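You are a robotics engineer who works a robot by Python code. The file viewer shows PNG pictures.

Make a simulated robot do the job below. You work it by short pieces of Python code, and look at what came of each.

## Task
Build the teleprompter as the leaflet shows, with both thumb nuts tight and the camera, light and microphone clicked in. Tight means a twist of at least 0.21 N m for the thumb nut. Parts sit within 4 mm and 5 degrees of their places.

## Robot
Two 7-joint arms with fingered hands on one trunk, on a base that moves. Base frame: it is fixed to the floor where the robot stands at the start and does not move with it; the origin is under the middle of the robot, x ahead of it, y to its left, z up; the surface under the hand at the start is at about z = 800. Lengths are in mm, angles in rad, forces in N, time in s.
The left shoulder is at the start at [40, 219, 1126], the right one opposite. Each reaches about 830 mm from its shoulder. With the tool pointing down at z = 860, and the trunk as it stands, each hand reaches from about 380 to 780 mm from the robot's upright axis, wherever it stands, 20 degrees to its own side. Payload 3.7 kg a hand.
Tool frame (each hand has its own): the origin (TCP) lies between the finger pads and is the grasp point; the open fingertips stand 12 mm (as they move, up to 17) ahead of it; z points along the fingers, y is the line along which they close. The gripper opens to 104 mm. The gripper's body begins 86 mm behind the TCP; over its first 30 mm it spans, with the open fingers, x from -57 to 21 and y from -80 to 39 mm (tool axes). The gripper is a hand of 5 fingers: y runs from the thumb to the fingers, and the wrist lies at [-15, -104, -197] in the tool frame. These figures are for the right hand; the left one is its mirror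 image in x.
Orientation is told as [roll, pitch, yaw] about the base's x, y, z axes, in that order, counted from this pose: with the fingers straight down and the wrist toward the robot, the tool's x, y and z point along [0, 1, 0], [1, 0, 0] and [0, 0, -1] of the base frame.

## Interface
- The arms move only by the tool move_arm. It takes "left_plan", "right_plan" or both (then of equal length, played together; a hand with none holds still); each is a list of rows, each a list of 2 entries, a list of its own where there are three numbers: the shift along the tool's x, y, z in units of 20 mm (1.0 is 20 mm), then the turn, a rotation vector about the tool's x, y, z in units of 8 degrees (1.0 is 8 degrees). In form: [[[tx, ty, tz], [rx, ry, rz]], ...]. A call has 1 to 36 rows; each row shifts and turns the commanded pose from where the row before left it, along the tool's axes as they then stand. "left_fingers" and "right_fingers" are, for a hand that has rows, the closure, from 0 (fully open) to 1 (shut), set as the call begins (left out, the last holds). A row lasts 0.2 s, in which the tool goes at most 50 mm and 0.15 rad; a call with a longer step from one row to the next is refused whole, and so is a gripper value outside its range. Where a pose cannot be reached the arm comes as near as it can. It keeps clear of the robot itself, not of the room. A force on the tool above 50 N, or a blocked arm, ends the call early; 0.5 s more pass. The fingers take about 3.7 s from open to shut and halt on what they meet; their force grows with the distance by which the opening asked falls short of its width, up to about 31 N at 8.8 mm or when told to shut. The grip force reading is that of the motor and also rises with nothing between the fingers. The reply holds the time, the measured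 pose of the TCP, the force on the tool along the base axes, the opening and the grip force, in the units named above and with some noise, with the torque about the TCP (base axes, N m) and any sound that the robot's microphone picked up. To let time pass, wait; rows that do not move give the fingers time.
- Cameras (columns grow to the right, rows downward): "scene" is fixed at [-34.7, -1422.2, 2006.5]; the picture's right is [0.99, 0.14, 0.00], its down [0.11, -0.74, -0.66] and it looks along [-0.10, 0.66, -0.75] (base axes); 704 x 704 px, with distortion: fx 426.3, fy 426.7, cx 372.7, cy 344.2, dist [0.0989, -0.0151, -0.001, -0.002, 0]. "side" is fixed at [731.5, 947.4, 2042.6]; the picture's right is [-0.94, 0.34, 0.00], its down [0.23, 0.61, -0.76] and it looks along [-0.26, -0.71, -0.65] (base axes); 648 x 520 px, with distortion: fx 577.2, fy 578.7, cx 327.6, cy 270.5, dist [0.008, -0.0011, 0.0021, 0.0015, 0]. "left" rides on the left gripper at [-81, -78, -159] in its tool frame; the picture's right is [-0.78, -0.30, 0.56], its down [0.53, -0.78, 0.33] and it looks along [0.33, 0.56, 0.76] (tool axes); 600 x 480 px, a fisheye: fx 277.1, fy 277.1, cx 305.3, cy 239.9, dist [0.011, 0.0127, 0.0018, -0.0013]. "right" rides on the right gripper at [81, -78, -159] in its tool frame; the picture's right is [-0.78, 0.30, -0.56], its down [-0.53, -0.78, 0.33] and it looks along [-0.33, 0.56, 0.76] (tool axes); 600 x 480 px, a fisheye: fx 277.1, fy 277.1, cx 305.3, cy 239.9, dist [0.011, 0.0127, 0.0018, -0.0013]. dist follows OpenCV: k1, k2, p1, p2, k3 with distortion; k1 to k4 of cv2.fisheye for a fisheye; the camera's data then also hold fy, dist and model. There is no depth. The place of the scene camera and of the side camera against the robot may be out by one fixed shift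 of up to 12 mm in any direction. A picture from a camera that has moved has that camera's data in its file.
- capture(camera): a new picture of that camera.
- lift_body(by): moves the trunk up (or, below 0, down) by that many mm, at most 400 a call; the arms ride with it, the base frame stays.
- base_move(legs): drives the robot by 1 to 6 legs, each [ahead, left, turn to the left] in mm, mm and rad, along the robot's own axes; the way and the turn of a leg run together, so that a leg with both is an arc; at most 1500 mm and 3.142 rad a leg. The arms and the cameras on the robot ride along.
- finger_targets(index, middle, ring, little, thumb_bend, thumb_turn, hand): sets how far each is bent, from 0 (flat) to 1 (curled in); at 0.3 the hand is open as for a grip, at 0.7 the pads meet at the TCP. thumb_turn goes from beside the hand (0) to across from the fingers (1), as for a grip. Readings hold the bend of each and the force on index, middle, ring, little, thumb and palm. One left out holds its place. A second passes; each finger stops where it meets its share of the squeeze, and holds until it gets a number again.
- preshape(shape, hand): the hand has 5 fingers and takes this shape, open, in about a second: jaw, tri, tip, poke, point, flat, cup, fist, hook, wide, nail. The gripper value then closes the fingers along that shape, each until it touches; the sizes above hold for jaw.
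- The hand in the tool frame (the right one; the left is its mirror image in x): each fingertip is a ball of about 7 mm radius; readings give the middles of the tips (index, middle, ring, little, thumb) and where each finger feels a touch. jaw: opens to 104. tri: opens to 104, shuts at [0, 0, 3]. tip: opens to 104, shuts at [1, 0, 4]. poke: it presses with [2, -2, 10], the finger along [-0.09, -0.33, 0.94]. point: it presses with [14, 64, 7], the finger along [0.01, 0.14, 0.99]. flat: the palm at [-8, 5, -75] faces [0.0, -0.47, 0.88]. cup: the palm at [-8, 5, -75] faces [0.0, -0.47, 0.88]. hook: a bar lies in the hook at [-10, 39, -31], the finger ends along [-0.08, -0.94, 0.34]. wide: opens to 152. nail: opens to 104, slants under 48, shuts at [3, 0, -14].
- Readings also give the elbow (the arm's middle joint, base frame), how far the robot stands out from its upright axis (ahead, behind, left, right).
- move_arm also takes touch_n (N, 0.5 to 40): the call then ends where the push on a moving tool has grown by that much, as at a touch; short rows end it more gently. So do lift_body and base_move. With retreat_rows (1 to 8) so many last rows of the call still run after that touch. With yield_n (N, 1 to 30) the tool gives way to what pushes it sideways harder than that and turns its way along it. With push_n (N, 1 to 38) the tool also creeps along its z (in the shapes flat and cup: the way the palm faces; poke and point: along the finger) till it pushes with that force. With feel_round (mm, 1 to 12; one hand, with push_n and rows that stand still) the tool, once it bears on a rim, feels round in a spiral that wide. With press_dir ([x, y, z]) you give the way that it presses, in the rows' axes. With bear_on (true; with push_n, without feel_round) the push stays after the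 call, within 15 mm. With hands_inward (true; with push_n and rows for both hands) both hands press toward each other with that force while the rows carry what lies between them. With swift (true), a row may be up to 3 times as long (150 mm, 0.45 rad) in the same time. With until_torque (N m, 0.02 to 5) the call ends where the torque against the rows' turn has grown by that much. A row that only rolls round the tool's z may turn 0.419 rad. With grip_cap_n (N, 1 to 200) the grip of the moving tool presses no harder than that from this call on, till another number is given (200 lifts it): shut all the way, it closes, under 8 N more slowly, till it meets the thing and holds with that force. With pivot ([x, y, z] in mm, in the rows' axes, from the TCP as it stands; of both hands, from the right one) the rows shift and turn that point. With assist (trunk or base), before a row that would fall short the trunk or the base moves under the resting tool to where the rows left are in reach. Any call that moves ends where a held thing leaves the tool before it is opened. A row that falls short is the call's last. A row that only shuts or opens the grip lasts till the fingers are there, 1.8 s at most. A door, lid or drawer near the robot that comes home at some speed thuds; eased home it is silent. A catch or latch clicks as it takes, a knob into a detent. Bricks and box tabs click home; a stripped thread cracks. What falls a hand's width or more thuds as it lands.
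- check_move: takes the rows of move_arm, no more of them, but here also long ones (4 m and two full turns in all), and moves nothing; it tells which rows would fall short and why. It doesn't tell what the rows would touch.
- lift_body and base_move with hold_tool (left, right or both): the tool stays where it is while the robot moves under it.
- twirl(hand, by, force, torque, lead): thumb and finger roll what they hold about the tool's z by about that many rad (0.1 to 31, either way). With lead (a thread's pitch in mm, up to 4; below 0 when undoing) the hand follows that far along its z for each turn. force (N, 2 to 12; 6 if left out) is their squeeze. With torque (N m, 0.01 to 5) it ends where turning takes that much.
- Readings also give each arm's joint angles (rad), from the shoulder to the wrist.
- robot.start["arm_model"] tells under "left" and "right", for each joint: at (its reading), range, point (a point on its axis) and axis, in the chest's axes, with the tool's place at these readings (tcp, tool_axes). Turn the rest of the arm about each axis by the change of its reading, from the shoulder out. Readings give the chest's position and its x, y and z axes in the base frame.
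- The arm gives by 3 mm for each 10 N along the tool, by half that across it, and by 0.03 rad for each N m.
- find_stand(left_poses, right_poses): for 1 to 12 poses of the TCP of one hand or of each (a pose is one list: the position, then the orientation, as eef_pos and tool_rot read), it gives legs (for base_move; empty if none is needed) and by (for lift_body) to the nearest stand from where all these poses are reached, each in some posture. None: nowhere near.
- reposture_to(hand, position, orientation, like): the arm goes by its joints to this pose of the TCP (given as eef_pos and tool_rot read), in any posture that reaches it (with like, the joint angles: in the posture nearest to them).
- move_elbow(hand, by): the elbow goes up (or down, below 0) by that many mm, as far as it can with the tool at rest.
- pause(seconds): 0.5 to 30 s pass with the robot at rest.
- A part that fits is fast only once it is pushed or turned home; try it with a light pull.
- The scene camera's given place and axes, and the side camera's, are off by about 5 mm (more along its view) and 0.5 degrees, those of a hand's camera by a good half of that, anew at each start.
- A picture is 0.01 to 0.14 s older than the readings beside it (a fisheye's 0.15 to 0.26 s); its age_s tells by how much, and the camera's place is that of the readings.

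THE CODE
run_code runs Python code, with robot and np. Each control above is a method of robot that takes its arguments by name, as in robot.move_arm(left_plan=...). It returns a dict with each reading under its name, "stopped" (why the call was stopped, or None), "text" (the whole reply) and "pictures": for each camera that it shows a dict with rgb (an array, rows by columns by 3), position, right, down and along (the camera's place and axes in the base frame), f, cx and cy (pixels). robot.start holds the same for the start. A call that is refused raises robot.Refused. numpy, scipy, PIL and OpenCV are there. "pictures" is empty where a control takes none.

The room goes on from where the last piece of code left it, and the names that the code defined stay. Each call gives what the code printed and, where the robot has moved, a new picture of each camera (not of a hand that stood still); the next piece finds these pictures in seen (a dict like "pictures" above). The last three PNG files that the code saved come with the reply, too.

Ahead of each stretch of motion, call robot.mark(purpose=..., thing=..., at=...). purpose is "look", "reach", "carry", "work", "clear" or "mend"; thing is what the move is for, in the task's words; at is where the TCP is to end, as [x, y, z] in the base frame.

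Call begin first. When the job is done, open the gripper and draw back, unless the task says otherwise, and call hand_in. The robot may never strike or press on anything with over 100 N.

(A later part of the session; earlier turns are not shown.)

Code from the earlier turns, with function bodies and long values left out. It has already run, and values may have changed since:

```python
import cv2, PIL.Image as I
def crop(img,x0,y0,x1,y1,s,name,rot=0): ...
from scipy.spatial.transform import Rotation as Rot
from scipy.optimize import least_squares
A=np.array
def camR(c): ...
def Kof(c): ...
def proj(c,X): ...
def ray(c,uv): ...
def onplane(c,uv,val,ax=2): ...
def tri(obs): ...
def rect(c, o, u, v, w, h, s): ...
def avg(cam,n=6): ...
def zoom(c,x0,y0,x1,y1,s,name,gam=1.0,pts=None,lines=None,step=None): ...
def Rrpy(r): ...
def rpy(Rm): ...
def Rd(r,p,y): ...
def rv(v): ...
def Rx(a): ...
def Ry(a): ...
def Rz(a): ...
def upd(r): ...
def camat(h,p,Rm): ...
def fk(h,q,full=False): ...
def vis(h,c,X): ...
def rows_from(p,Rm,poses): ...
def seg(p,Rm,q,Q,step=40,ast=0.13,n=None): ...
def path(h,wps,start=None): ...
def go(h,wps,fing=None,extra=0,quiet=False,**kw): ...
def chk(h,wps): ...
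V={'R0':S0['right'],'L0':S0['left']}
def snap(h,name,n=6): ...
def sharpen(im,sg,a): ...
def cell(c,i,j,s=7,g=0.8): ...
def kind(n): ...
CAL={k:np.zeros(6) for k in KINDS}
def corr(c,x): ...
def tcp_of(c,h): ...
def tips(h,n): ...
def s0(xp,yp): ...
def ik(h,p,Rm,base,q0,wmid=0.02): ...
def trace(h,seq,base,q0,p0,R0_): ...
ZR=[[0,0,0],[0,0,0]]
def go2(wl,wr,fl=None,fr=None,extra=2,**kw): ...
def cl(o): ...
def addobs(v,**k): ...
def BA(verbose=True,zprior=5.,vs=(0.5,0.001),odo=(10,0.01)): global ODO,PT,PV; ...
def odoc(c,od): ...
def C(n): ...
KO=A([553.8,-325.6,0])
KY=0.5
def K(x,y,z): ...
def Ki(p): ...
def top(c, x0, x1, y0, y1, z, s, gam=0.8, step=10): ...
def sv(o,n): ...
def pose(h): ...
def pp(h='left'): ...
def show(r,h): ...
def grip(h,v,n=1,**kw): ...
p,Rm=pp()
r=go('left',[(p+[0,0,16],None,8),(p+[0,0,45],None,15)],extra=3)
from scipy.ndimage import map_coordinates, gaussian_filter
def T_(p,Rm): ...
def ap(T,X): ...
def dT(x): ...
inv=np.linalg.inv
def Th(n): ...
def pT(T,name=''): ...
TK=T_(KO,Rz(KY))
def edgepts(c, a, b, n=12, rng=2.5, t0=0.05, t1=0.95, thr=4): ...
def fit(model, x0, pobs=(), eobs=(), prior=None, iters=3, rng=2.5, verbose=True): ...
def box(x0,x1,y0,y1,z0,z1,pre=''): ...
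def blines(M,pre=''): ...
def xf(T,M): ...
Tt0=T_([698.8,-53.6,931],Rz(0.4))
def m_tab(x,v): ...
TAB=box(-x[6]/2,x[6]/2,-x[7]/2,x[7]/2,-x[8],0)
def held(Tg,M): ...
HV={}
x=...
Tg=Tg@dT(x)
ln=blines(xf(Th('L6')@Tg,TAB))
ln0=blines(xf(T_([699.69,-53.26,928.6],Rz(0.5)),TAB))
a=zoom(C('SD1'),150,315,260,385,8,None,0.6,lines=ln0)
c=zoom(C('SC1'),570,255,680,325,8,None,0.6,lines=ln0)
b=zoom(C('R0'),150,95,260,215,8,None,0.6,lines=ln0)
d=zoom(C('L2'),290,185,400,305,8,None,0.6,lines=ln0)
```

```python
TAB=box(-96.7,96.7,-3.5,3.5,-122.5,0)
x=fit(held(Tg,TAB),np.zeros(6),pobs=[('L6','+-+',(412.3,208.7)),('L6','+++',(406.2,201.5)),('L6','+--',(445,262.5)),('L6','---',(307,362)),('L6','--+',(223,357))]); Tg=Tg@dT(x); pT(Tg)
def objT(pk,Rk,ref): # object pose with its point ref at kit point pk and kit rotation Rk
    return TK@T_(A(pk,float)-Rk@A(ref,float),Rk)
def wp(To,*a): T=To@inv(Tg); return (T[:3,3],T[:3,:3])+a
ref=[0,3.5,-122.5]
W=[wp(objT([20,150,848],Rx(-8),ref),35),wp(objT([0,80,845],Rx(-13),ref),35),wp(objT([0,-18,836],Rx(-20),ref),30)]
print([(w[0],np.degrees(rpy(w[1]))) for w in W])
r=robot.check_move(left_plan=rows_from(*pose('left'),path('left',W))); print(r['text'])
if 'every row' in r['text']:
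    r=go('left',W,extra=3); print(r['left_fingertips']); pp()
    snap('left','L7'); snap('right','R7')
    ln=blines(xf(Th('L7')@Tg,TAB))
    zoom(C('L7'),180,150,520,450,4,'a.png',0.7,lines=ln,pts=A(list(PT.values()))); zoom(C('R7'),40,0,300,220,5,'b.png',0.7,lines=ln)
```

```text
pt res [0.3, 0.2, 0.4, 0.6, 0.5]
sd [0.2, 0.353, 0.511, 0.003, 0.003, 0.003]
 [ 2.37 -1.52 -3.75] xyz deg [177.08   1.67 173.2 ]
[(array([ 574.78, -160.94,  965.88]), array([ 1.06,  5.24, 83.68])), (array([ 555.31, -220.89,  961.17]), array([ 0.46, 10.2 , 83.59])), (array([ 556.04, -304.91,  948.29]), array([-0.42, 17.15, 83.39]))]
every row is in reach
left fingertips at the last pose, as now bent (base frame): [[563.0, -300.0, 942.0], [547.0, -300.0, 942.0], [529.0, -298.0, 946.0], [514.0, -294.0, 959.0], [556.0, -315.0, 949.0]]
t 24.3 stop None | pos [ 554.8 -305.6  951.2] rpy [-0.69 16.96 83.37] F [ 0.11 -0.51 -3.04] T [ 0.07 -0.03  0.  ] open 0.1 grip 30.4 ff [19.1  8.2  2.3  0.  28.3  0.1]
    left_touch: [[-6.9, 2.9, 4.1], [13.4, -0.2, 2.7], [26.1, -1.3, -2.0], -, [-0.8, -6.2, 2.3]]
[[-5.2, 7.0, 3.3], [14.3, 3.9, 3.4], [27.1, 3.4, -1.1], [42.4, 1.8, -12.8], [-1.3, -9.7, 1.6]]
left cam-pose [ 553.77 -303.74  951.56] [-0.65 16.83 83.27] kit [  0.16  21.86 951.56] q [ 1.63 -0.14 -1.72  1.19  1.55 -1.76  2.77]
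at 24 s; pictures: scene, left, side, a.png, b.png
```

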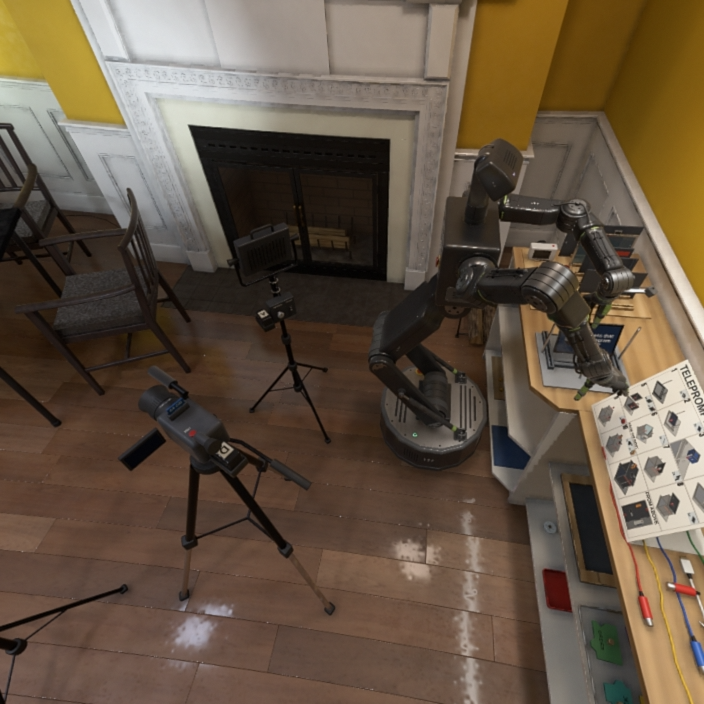

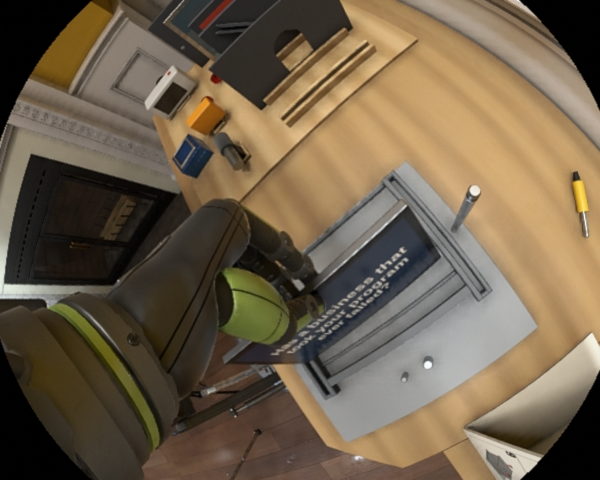

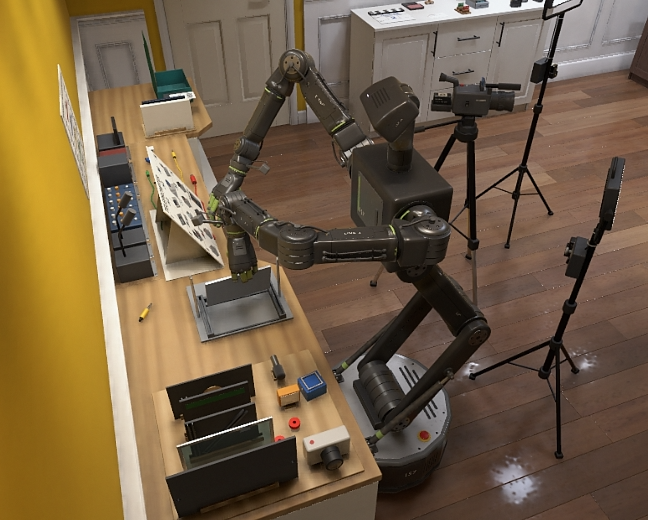

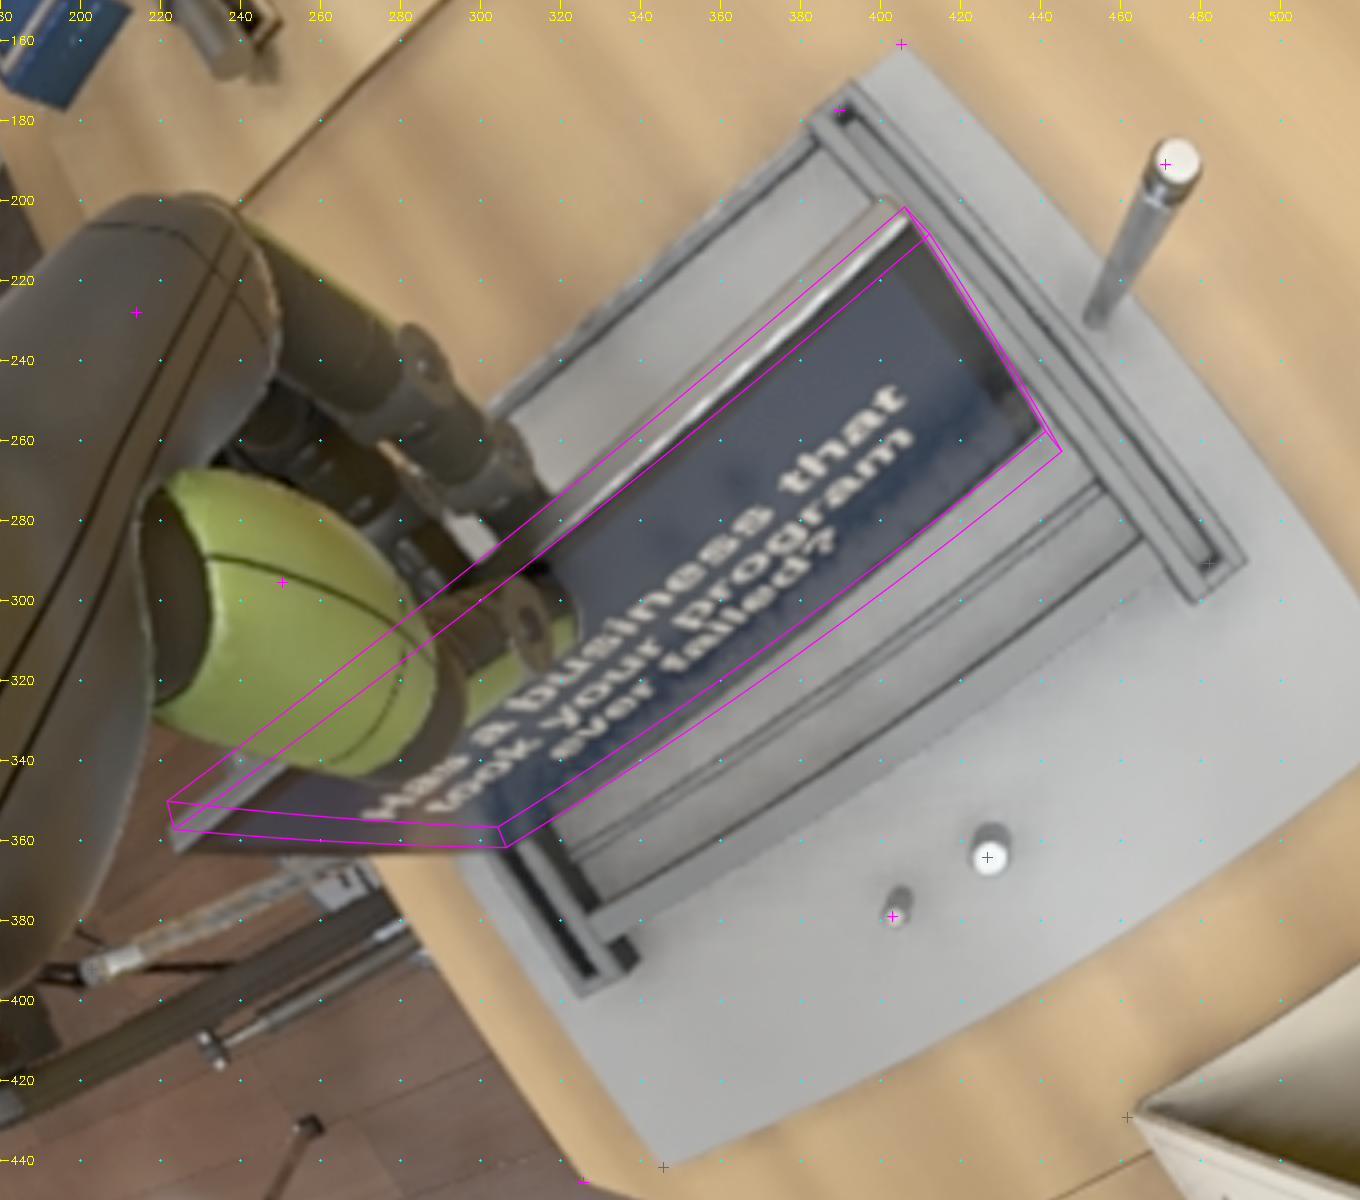

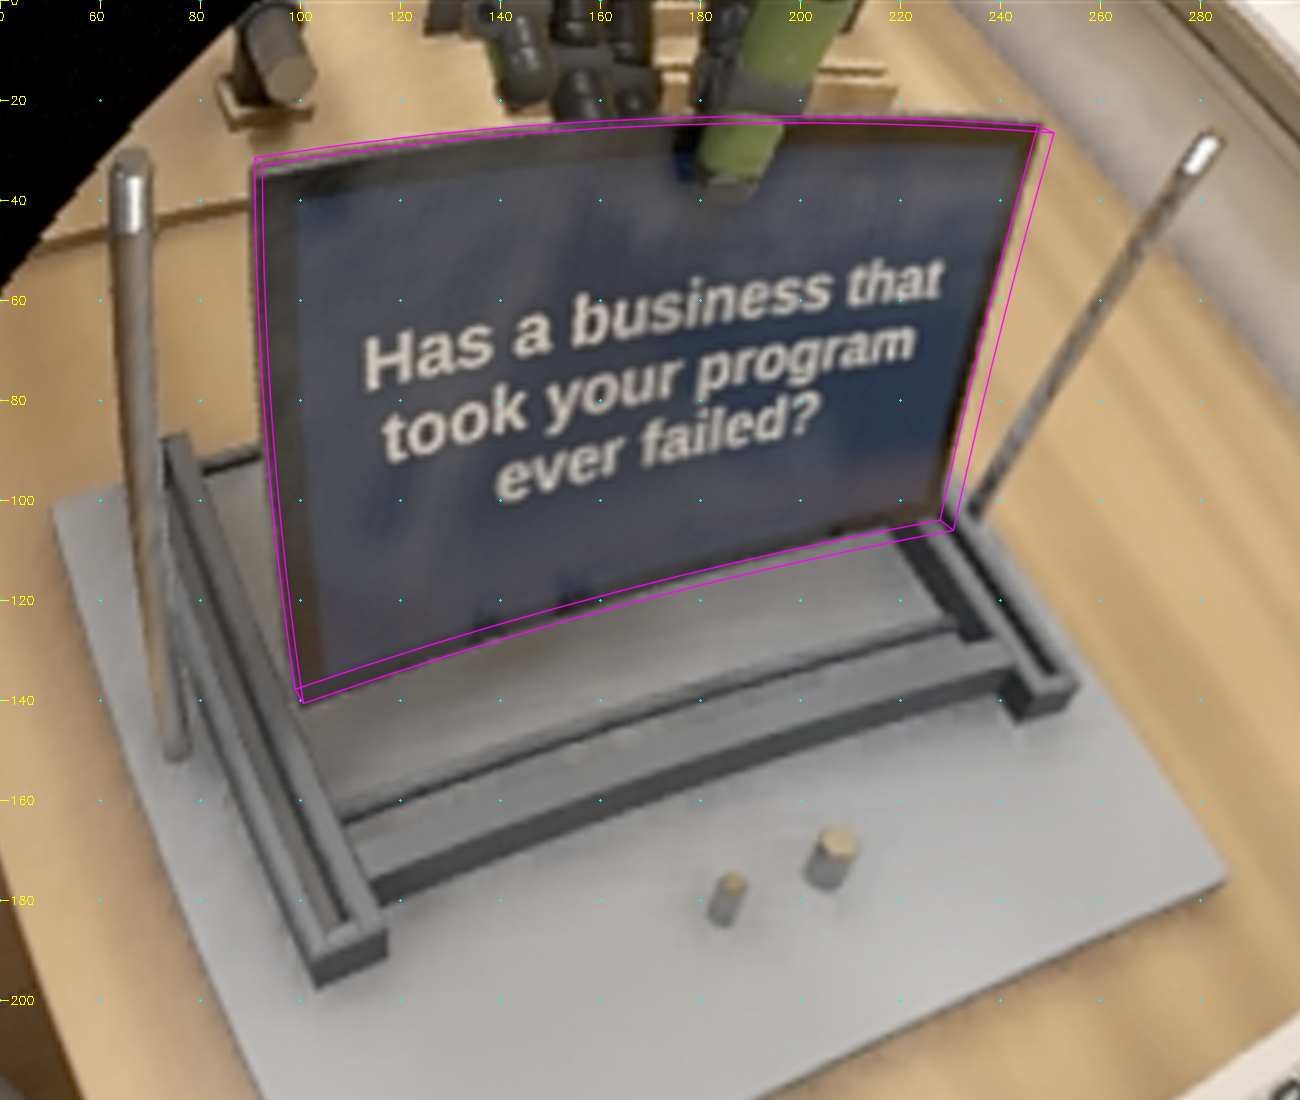

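```python
addobs('L7',pFL=(406,161),pNR=(346.3,442),rodF=(474.3,190),pegB=(427.5,364.5),pegS=(403.7,379),sFf=(390,176.3),sFb=(485,291))
BA(['pFL','pNL','pNR','pFR','rodN','rodF','pegB','pegS','sFf','sFb','tblA'],odo=(0.01,1e-5))
def C(n):
    pv=PV.get(n,PV.get(PVD.get(n[0]),0) if n[0]=='R' else 0)
    return corr(V[n],CAL[kind(n)]+pv)
PVD={'R':'R4'}
for n in ['pFL','pNL','pNR','pFR','rodN','rodF','pegB','pegS','sFf','sFb']: print(n,Ki(PT[n]))
To=Th('L7')@Tg
def m_tab(x,v): return xf(To@dT(x),box(-x[6]/2,x[6]/2,-3.5,3.5,-x[7],0))
x=fit(m_tab,[0,0,0,0,0,0,193.4,122.5],pobs=[('L7','+-+',(407.5,205.5)),('L7','+++',(401.3,198.7)),('L7','+--',(441.3,258.5)),('L7','---',(307.5,363.3)),('L7','--+',(224.5,363)),('R7','--+',(92,35.5)),('R7','+-+',(247.8,25)),('R7','---',(100.5,141.5)),('R7','+--',(228.7,103.7))])
print(x[6:]); pT(inv(TK)@To@dT(x)); pT(inv(Th('L7'))@To@dT(x))
for k,v in m_tab(x,0).items(): print(k,Ki(v))
```

```text
cost 148.37529037318131 odo [-0.  0.] 3.844252656377171e-06
L [ 1.33 -2.18 -6.32] [0.02 0.19 0.05] sd [0.68 0.52 0.75] [0.07 0.08 0.06]
R [-1.2   1.4  -4.96] [ 0.08  0.13 -0.14] sd [0.64 0.72 0.84] [0.08 0.09 0.07]
SD [-2.58  2.45 -4.73] [ 0.03 -0.08 -0.11] sd [2.63 3.02 2.5 ] [0.1  0.09 0.11]
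SC [10.19 -6.73 -4.47] [-0.33 -0.37  0.41] sd [3.37 3.54 3.29] [0.11 0.12 0.1 ]
L0 [-0.34 -0.11  0.1 ] [ 0.02 -0.01 -0.01]
L1 [0.25 0.02 0.15] [-0.01 -0.03  0.02]
L2 [-0.04  0.27 -0.34] [ 0.04  0.02 -0.01]
L3 [ 1.13 -0.79  0.19] [-0.05 -0.06 -0.01]
L4 [-0.4   0.07  0.35] [ 0.01 -0.01  0.01]
L7 [-0.28  0.2  -0.43] [0.   0.01 0.  ]
R0 [-0.07  0.11 -0.13] [-0.03  0.02  0.03]
R1 [ 1.22 -1.73  0.13] [-0.1   0.16  0.02]
R2 [-2.33  5.11  0.74] [0.09 0.2  0.45]
R3 [0.3  0.23 0.05] [ 0.04 -0.03  0.  ]
R4 [-0.34 -0.24  0.05] [ 0.01 -0.01  0.01]
pFL [ 693.   -225.42  808.77] {'L1': 0.4, 'R0': 0.3, 'R1': 0.5, 'SD0': 0.7, 'SC0': 0.4, 'L2': 0.3, 'L3': 0.4, 'L7': 0.4}
pNL [ 414.22 -227.46  808.63] {'R0': 0.6, 'R1': 0.7, 'SD0': 0.4, 'SC0': 0.4, 'L2': 0.4, 'R4': 0.1}
pNR [ 416.54 -476.14  808.75] {'R0': 0.3, 'R1': 0.3, 'SD0': 0.2, 'SC0': 0.2, 'R4': 0.3, 'L7': 0.1}
pFR [ 695.16 -474.03  809.04] {'R1': 0.2, 'SD0': 0.8, 'L2': 0.2, 'R4': 0.4}
rodN [ 427.41 -326.5   973.31] {'R0': 0.8, 'R1': 0.2, 'SD0': 0.4, 'SC0': 0.3, 'R4': 0.3}
rodF [ 680.95 -324.48  972.49] {'R1': 0.4, 'SD0': 0.9, 'SC0': 0.2, 'L2': 0.3, 'R4': 0.7, 'L7': 0.1}
sFf [ 663.13 -233.89  825.71] {'L1': 0.4, 'R0': 0.4, 'R1': 0.8, 'L2': 0.5, 'R4': 0.7, 'L3': 0.5, 'L7': 0.6}
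sFb [ 664.81 -397.42  825.79] {'L1': 0.3, 'R0': 0.3, 'R1': 0.3, 'L2': 0.5, 'R4': 0.6, 'L7': 1.0}
pegB [ 570.14 -427.4   825.7 ] {'R1': 0.0, 'SC0': 0.1, 'SD0': 0.3, 'L2': 0.4, 'R4': 0.2, 'L7': 0.2}
pegS [ 538.27 -427.56  825.72] {'R1': 0.2, 'SC0': 0.5, 'SD0': 0.2, 'R4': 0.3, 'L7': 0.1}
tblA [ 377.69 -474.3   799.1 ] {'R0': 0.2, 'R1': 0.0, 'SD0': 1.0, 'R4': 0.1}
pFL [140.07  98.96 808.77]
pNL [-138.72   99.35  808.63]
pNR [-138.57 -149.34  808.75]
pFR [ 140.06 -149.66  809.04]
rodN [-126.4     0.2   973.31]
rodF [127.15   0.01 972.49]
pegB [  15.45 -101.94  825.7 ]
pegS [ -16.42 -101.82  825.72]
sFf [110.12  90.75 825.71]
sFb [110.38 -72.79 825.79]
pt res [0.2, 0.3, 0.6, 0.3, 0.3, 0.4, 0.1, 0.4, 0.8]
sd [0.17, 0.263, 0.288, 0.004, 0.002, 0.002, 0.296, 0.524]
[193.33 121.91]
 [ -4.    21.72 955.19] xyz deg [-18.64   0.01   2.4 ]
 [ 4.08 -1.68 -3.33] xyz deg [178.07   2.13 170.77]
--- [-98.84 -24.57 840.81]
--+ [-100.45   14.36  956.33]
-+- [-99.12 -17.94 838.57]
-++ [-100.72   20.98  954.09]
+-- [ 94.32 -16.48 840.77]
+-+ [ 92.72  22.45 956.29]
++- [ 94.05  -9.85 838.53]
+++ [ 92.44  29.08 954.05]
at 24 s; pictures: none, as the robot has not moved
```

```python
KO=A([554.3,-325.6,0]); TK=T_(KO,Rz(KY))
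Tg=inv(Th('L7'))@To@dT(x); TAB=box(-96.7,96.7,-3.5,3.5,-122,0); ref=[0,3.5,-122]
def objnow(M=None,keys=None):
    T=inv(TK)@T_(*pose('left'))@Tg; pT(T,'obj(kit)')
    if M: print({k:ap(T,M[k]).round(1).tolist() for k in keys})
    return T
r=go('left',[wp(objT([0,-22,829],Rx(-23),ref),6,0.04)],extra=1); objnow(TAB,['-+-','++-'])
r=go('left',[wp(objT([0,-25.5,806],Rx(-26),ref),4,0.04)],touch_n=1.5); objnow(TAB,['-+-','++-']); print(r['left_fingertips'])
snap('left','L8'); snap('right','R8')
ln=blines(xf(Th('L8')@Tg,TAB))
zoom(C('L8'),180,150,520,450,4,'a.png',0.7,lines=ln); zoom(C('R8'),40,0,300,220,5,'b.png',0.7,lines=ln);
```

```text
t 25.5 stop None | pos [ 559.8 -304.4  936.2] rpy [-1.66 21.49 80.79] F [-0.9 -0.5 -2.8] T [ 0.07 -0.01 -0.01] open 0.2 grip 31.0 ff [18.6  7.7  2.4  0.  27.6  0. ]
    left_touch: [[-7.0, 3.0, 3.7], [11.3, 0.9, 4.1], [26.6, -1.0, 0.2], -, [0.0, -5.7, 1.6]]
obj(kit) [  0.34  22.34 940.9 ] xyz deg [-23.22  -0.02   0.25]
{'-+-': [-96.1, -23.0, 827.4], '++-': [97.3, -22.1, 827.4]}
t 26.8 stop stopped in row 4 (left hand): the force on the tool changed by as much as was asked; the commanded pose now lies on the row's line, as far along as the tool got | pos [ 559.6 -302.2  927.4] rpy [-1.55 22.69 80.44] F [-0.1  0.3 -1. ] T [ 0.05 -0.05  0.01] open 0.5 grip 30.7 ff [18.1  9.2  2.7  0.1 29.   0. ]
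    left_touch: [[-7.5, 2.0, 4.2], [10.0, 0.9, 4.3], [27.1, 0.4, -0.6], -, [-0.3, -6.3, 1.9]]
    stopped in row 4 (left hand): the force on the tool changed by as much as was asked; the commanded pose now lies on the row's line, as far along as the tool got
obj(kit) [  2.54  23.12 931.36] xyz deg [-24.5    0.22  -0.19]
{'-+-': [-94.7, -24.0, 819.3], '++-': [98.7, -24.6, 818.5]}
[[-5.5, 6.0, 3.9], [10.5, 5.8, 3.4], [27.6, 4.9, -0.4], [42.4, 1.8, -12.8], [0.9, -11.2, 1.9]]
at 27 s; pictures: scene, left, side, a.png, b.png
```

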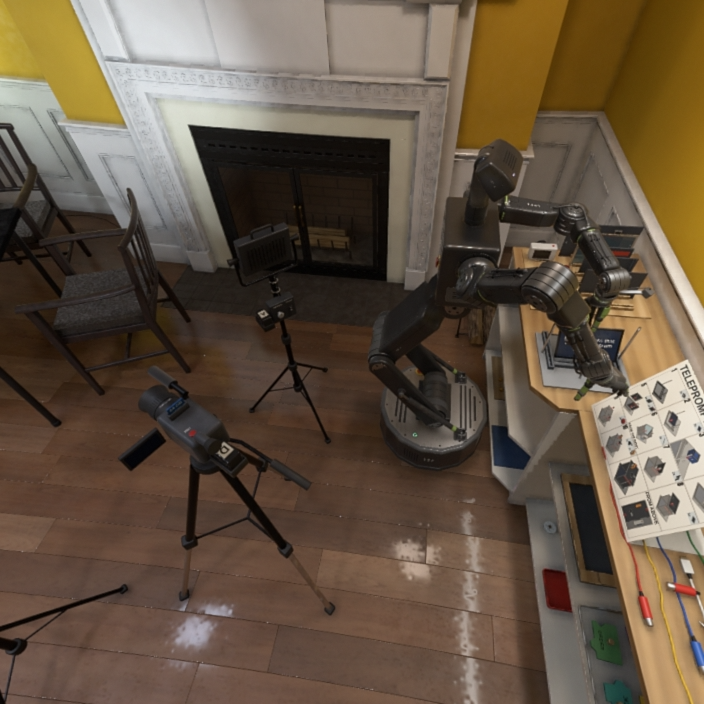

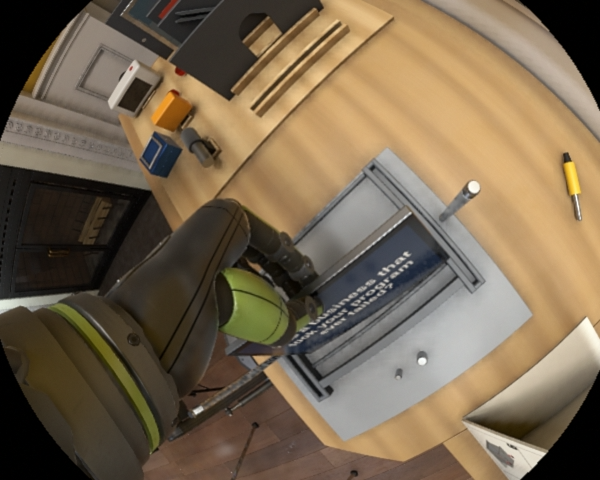

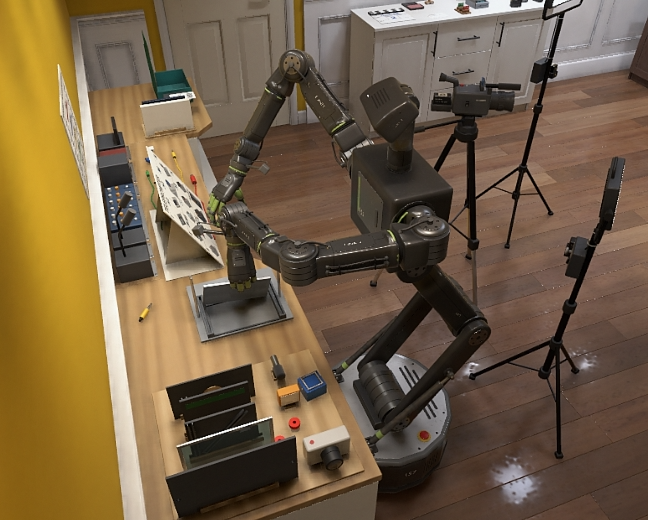

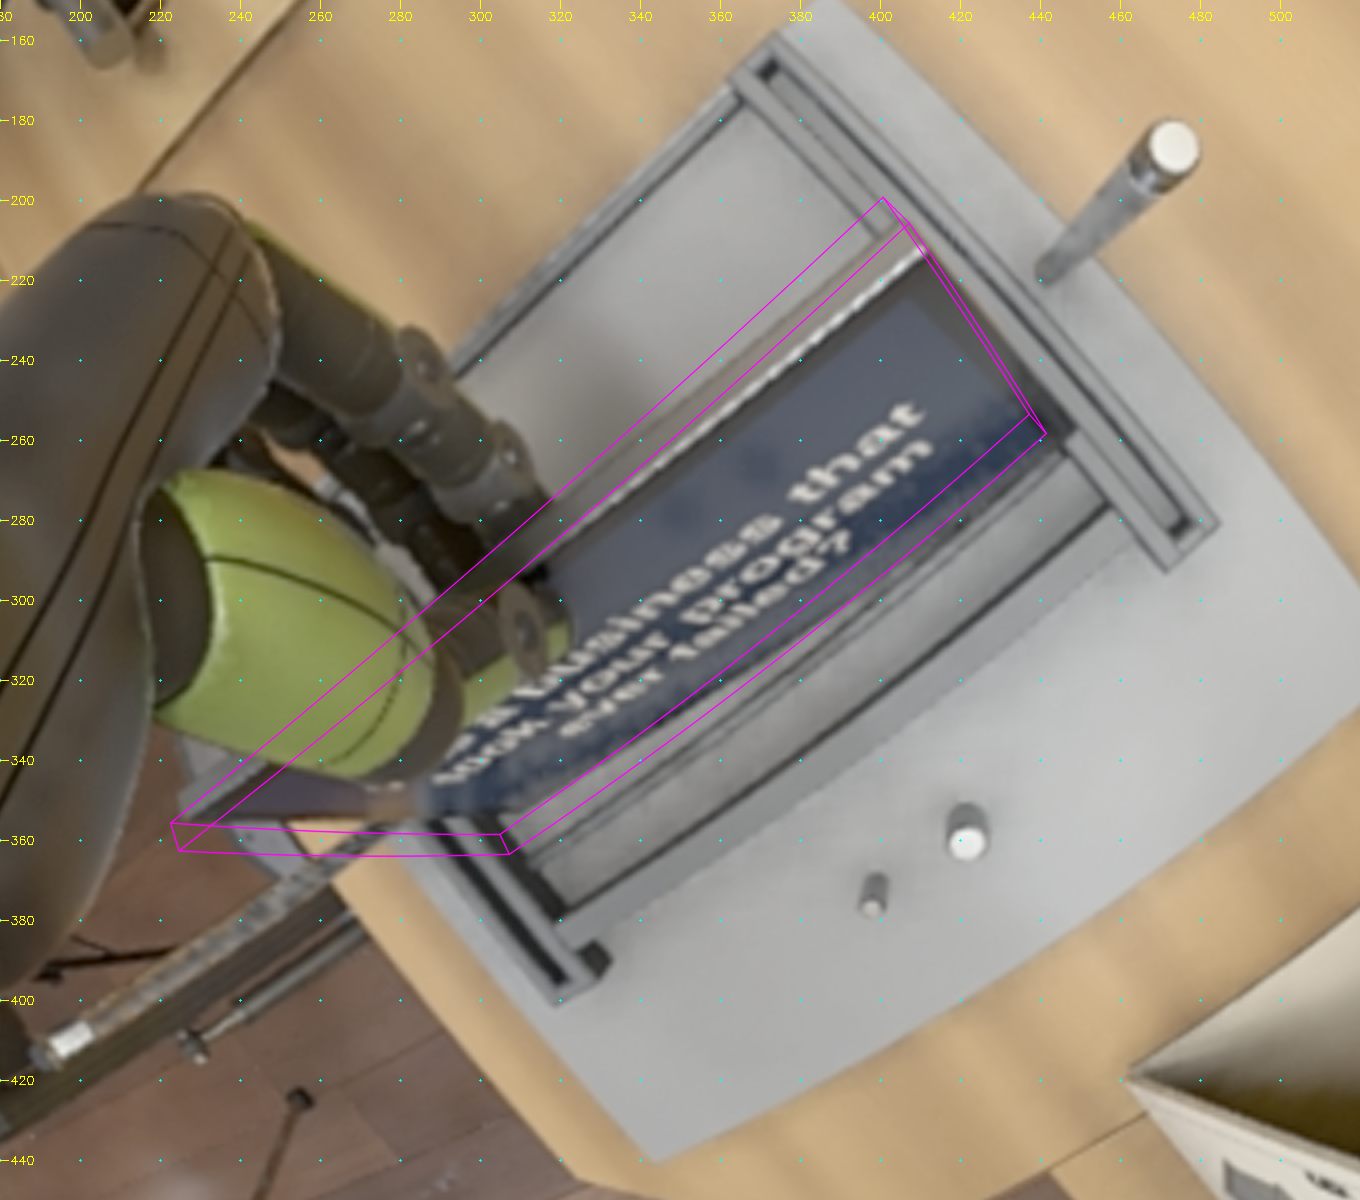

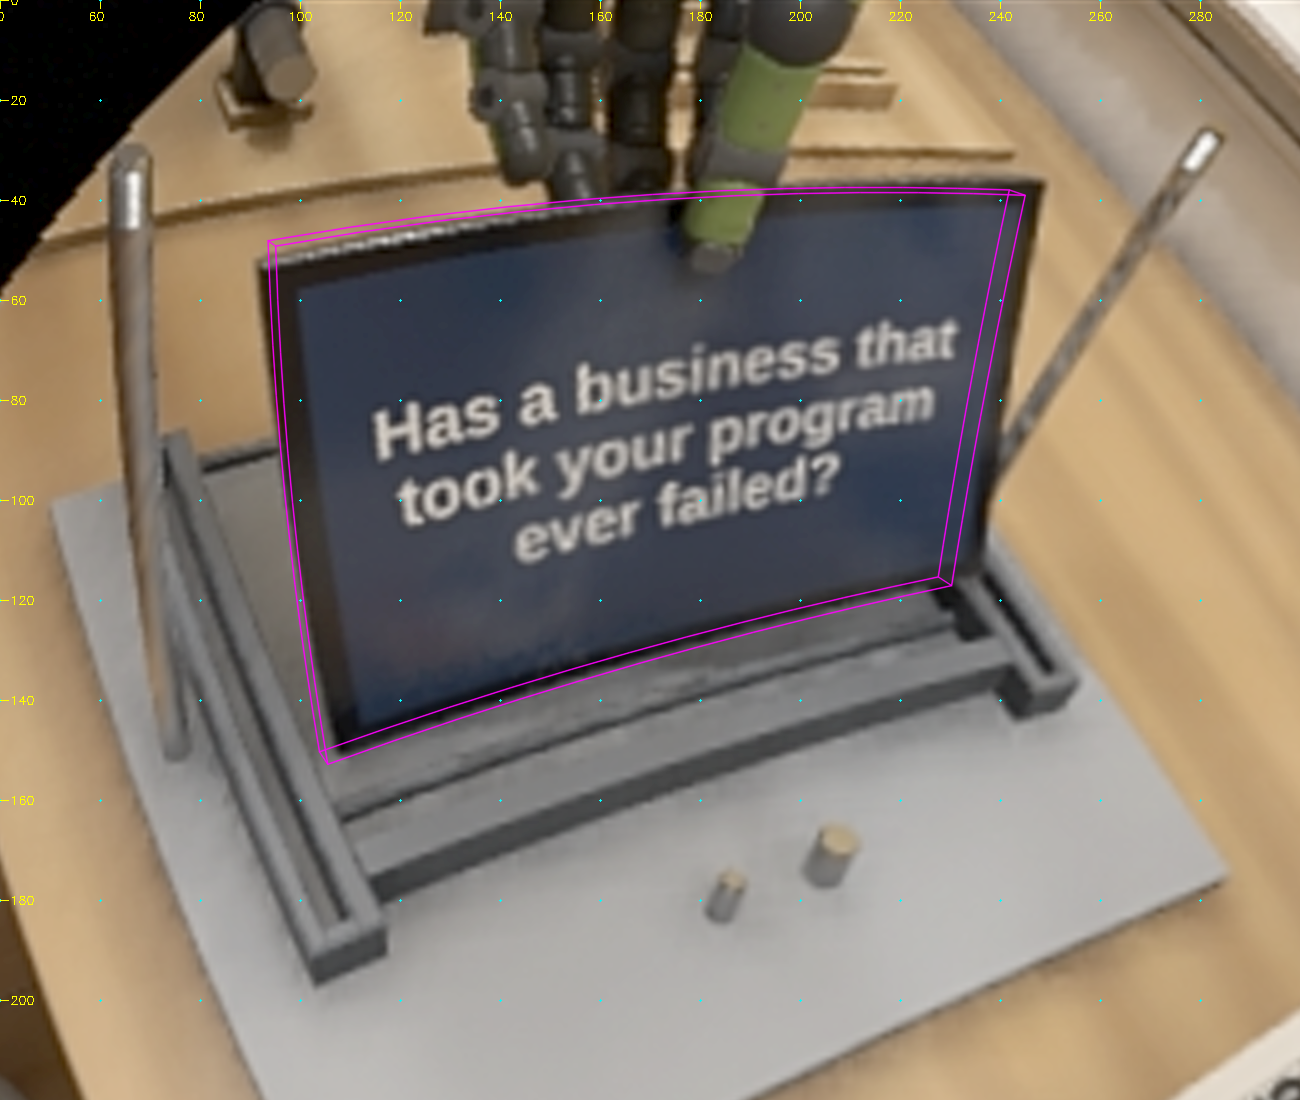

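```python
def refit(M,Lv,pobs,eobs=(),prior=None,keys=(),**kw):
    global Tg
    To=Th(Lv)@Tg
    x=fit(lambda x,v: xf(To@dT(x),M),np.zeros(6),pobs=pobs,eobs=eobs,prior=prior,**kw)
    Tg=Tg@dT(x); pT(Tg,'in hand'); T=inv(TK)@Th(Lv)@Tg; pT(T,'kit')
    print({k:ap(T,M[k]).round(1).tolist() for k in keys})
refit(TAB,'L8',[('L8','+-+',(411.7,213.7)),('L8','+++',(406.3,206.3)),('L8','+--',(449,257.5)),('L8','---',(304,353.5)),('L8','--+',(227,355)),('R8','--+',(91.3,53)),('R8','+-+',(249.2,36.5)),('R8','---',(107.3,151.3)),('R8','+--',(236.7,114))],keys=list(TAB))
sv(top(C('L7'),-145,145,-125,110,825,5),'a.png')
sv(top(C('L7'),-145,145,-125,110,809.5,5),'b.png')
```

```text
pt res [0.6, 0.7, 1.4, 4.5, 1.6, 1.3, 0.1, 1.3, 1.4]
sd [0.151, 0.239, 0.245, 0.003, 0.002, 0.002]
in hand [ 5.28 -2.74 -4.01] xyz deg [-179.74    5.26  176.15]
kit [  1.21  22.62 932.36] xyz deg [-22.52  -4.74  -3.94]
{'---': [-89.2, -21.2, 813.4], '--+': [-95.3, 26.0, 925.7], '-+-': [-88.5, -14.8, 810.7], '-++': [-94.6, 32.5, 923.0], '+--': [103.1, -34.5, 829.4], '+-+': [97.0, 12.8, 941.7], '++-': [103.8, -28.0, 826.7], '+++': [97.7, 19.2, 939.0]}
at 27 s; pictures: a.png, b.png
```

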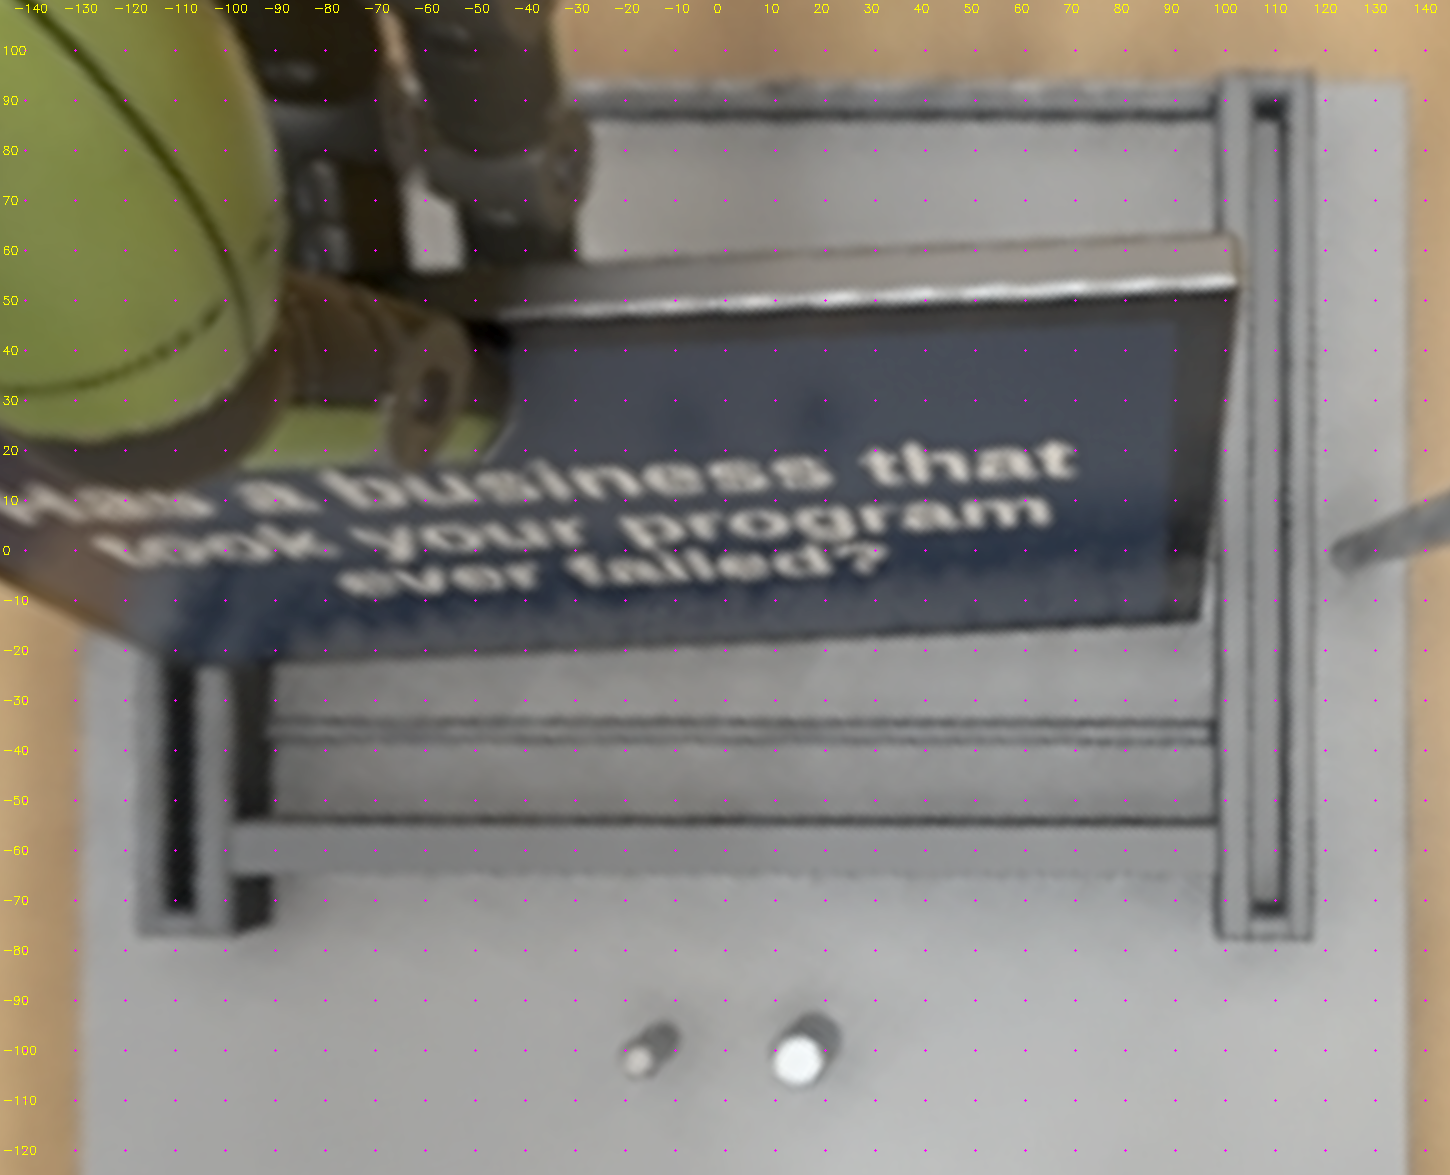

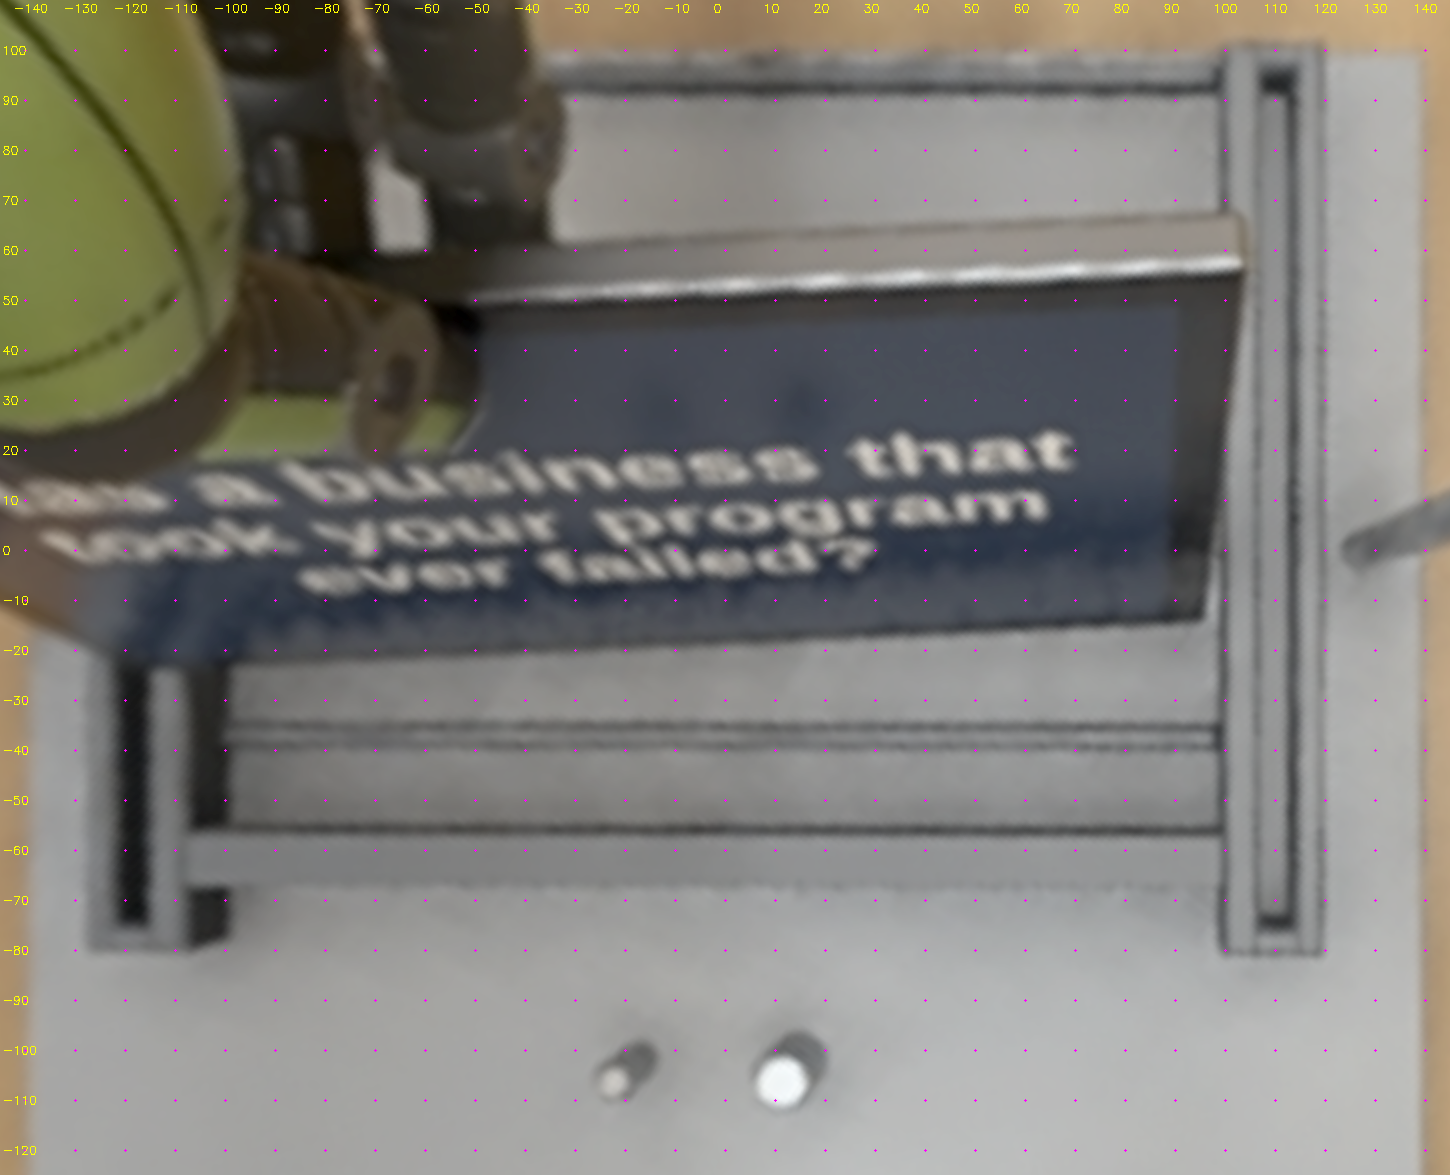

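```python
KO=A([553.9,-325.6,0]); TK=T_(KO,Rz(KY))
p,Rm=pose('left')
robot.mark(purpose='mend',thing='tablet',at=list(p+[-5,0,7]))
r=go('left',[(p+[-1,0,5],None),(p+[-5,0,7],None)],extra=3); objnow(TAB,['-+-','++-'])
def look(i,M,bl=(180,150,520,450,4),br=(40,0,300,220,5),gam=0.7,ln=None):
    snap('left','L%d'%i); snap('right','R%d'%i); draw(i,M,bl,br,gam,ln)
def draw(i,M,bl=(180,150,520,450,4),br=(40,0,300,220,5),gam=0.7,ln=None):
    P_=A(list(xf(Th('L%d'%i)@Tg,M).values())) if M else None
    zoom(C('L%d'%i),*bl,'a.png',gam,pts=P_,lines=ln); zoom(C('R%d'%i),*br,'b.png',gam,pts=P_,lines=ln)
look(9,TAB)
```

```text
t 27.8 stop None | pos [ 555.  -302.6  934.6] rpy [-1.49 22.57 80.5 ] F [ 0.3   0.17 -2.69] T [ 0.01 -0.04  0.02] open 0.5 grip 30.9 ff [18.3  9.   2.4  0.  28.7  0. ]
    left_touch: [[-7.7, 2.4, 4.5], [10.5, 0.2, 4.7], [27.6, 0.2, 0.0], -, [0.5, -5.7, 2.6]]
obj(kit) [ -4.72  22.47 939.62] xyz deg [-22.47  -4.71  -3.84]
{'-+-': [-94.4, -15.0, 818.0], '++-': [97.9, -27.9, 833.9]}
at 28 s; pictures: scene, left, side, a.png, b.png
```

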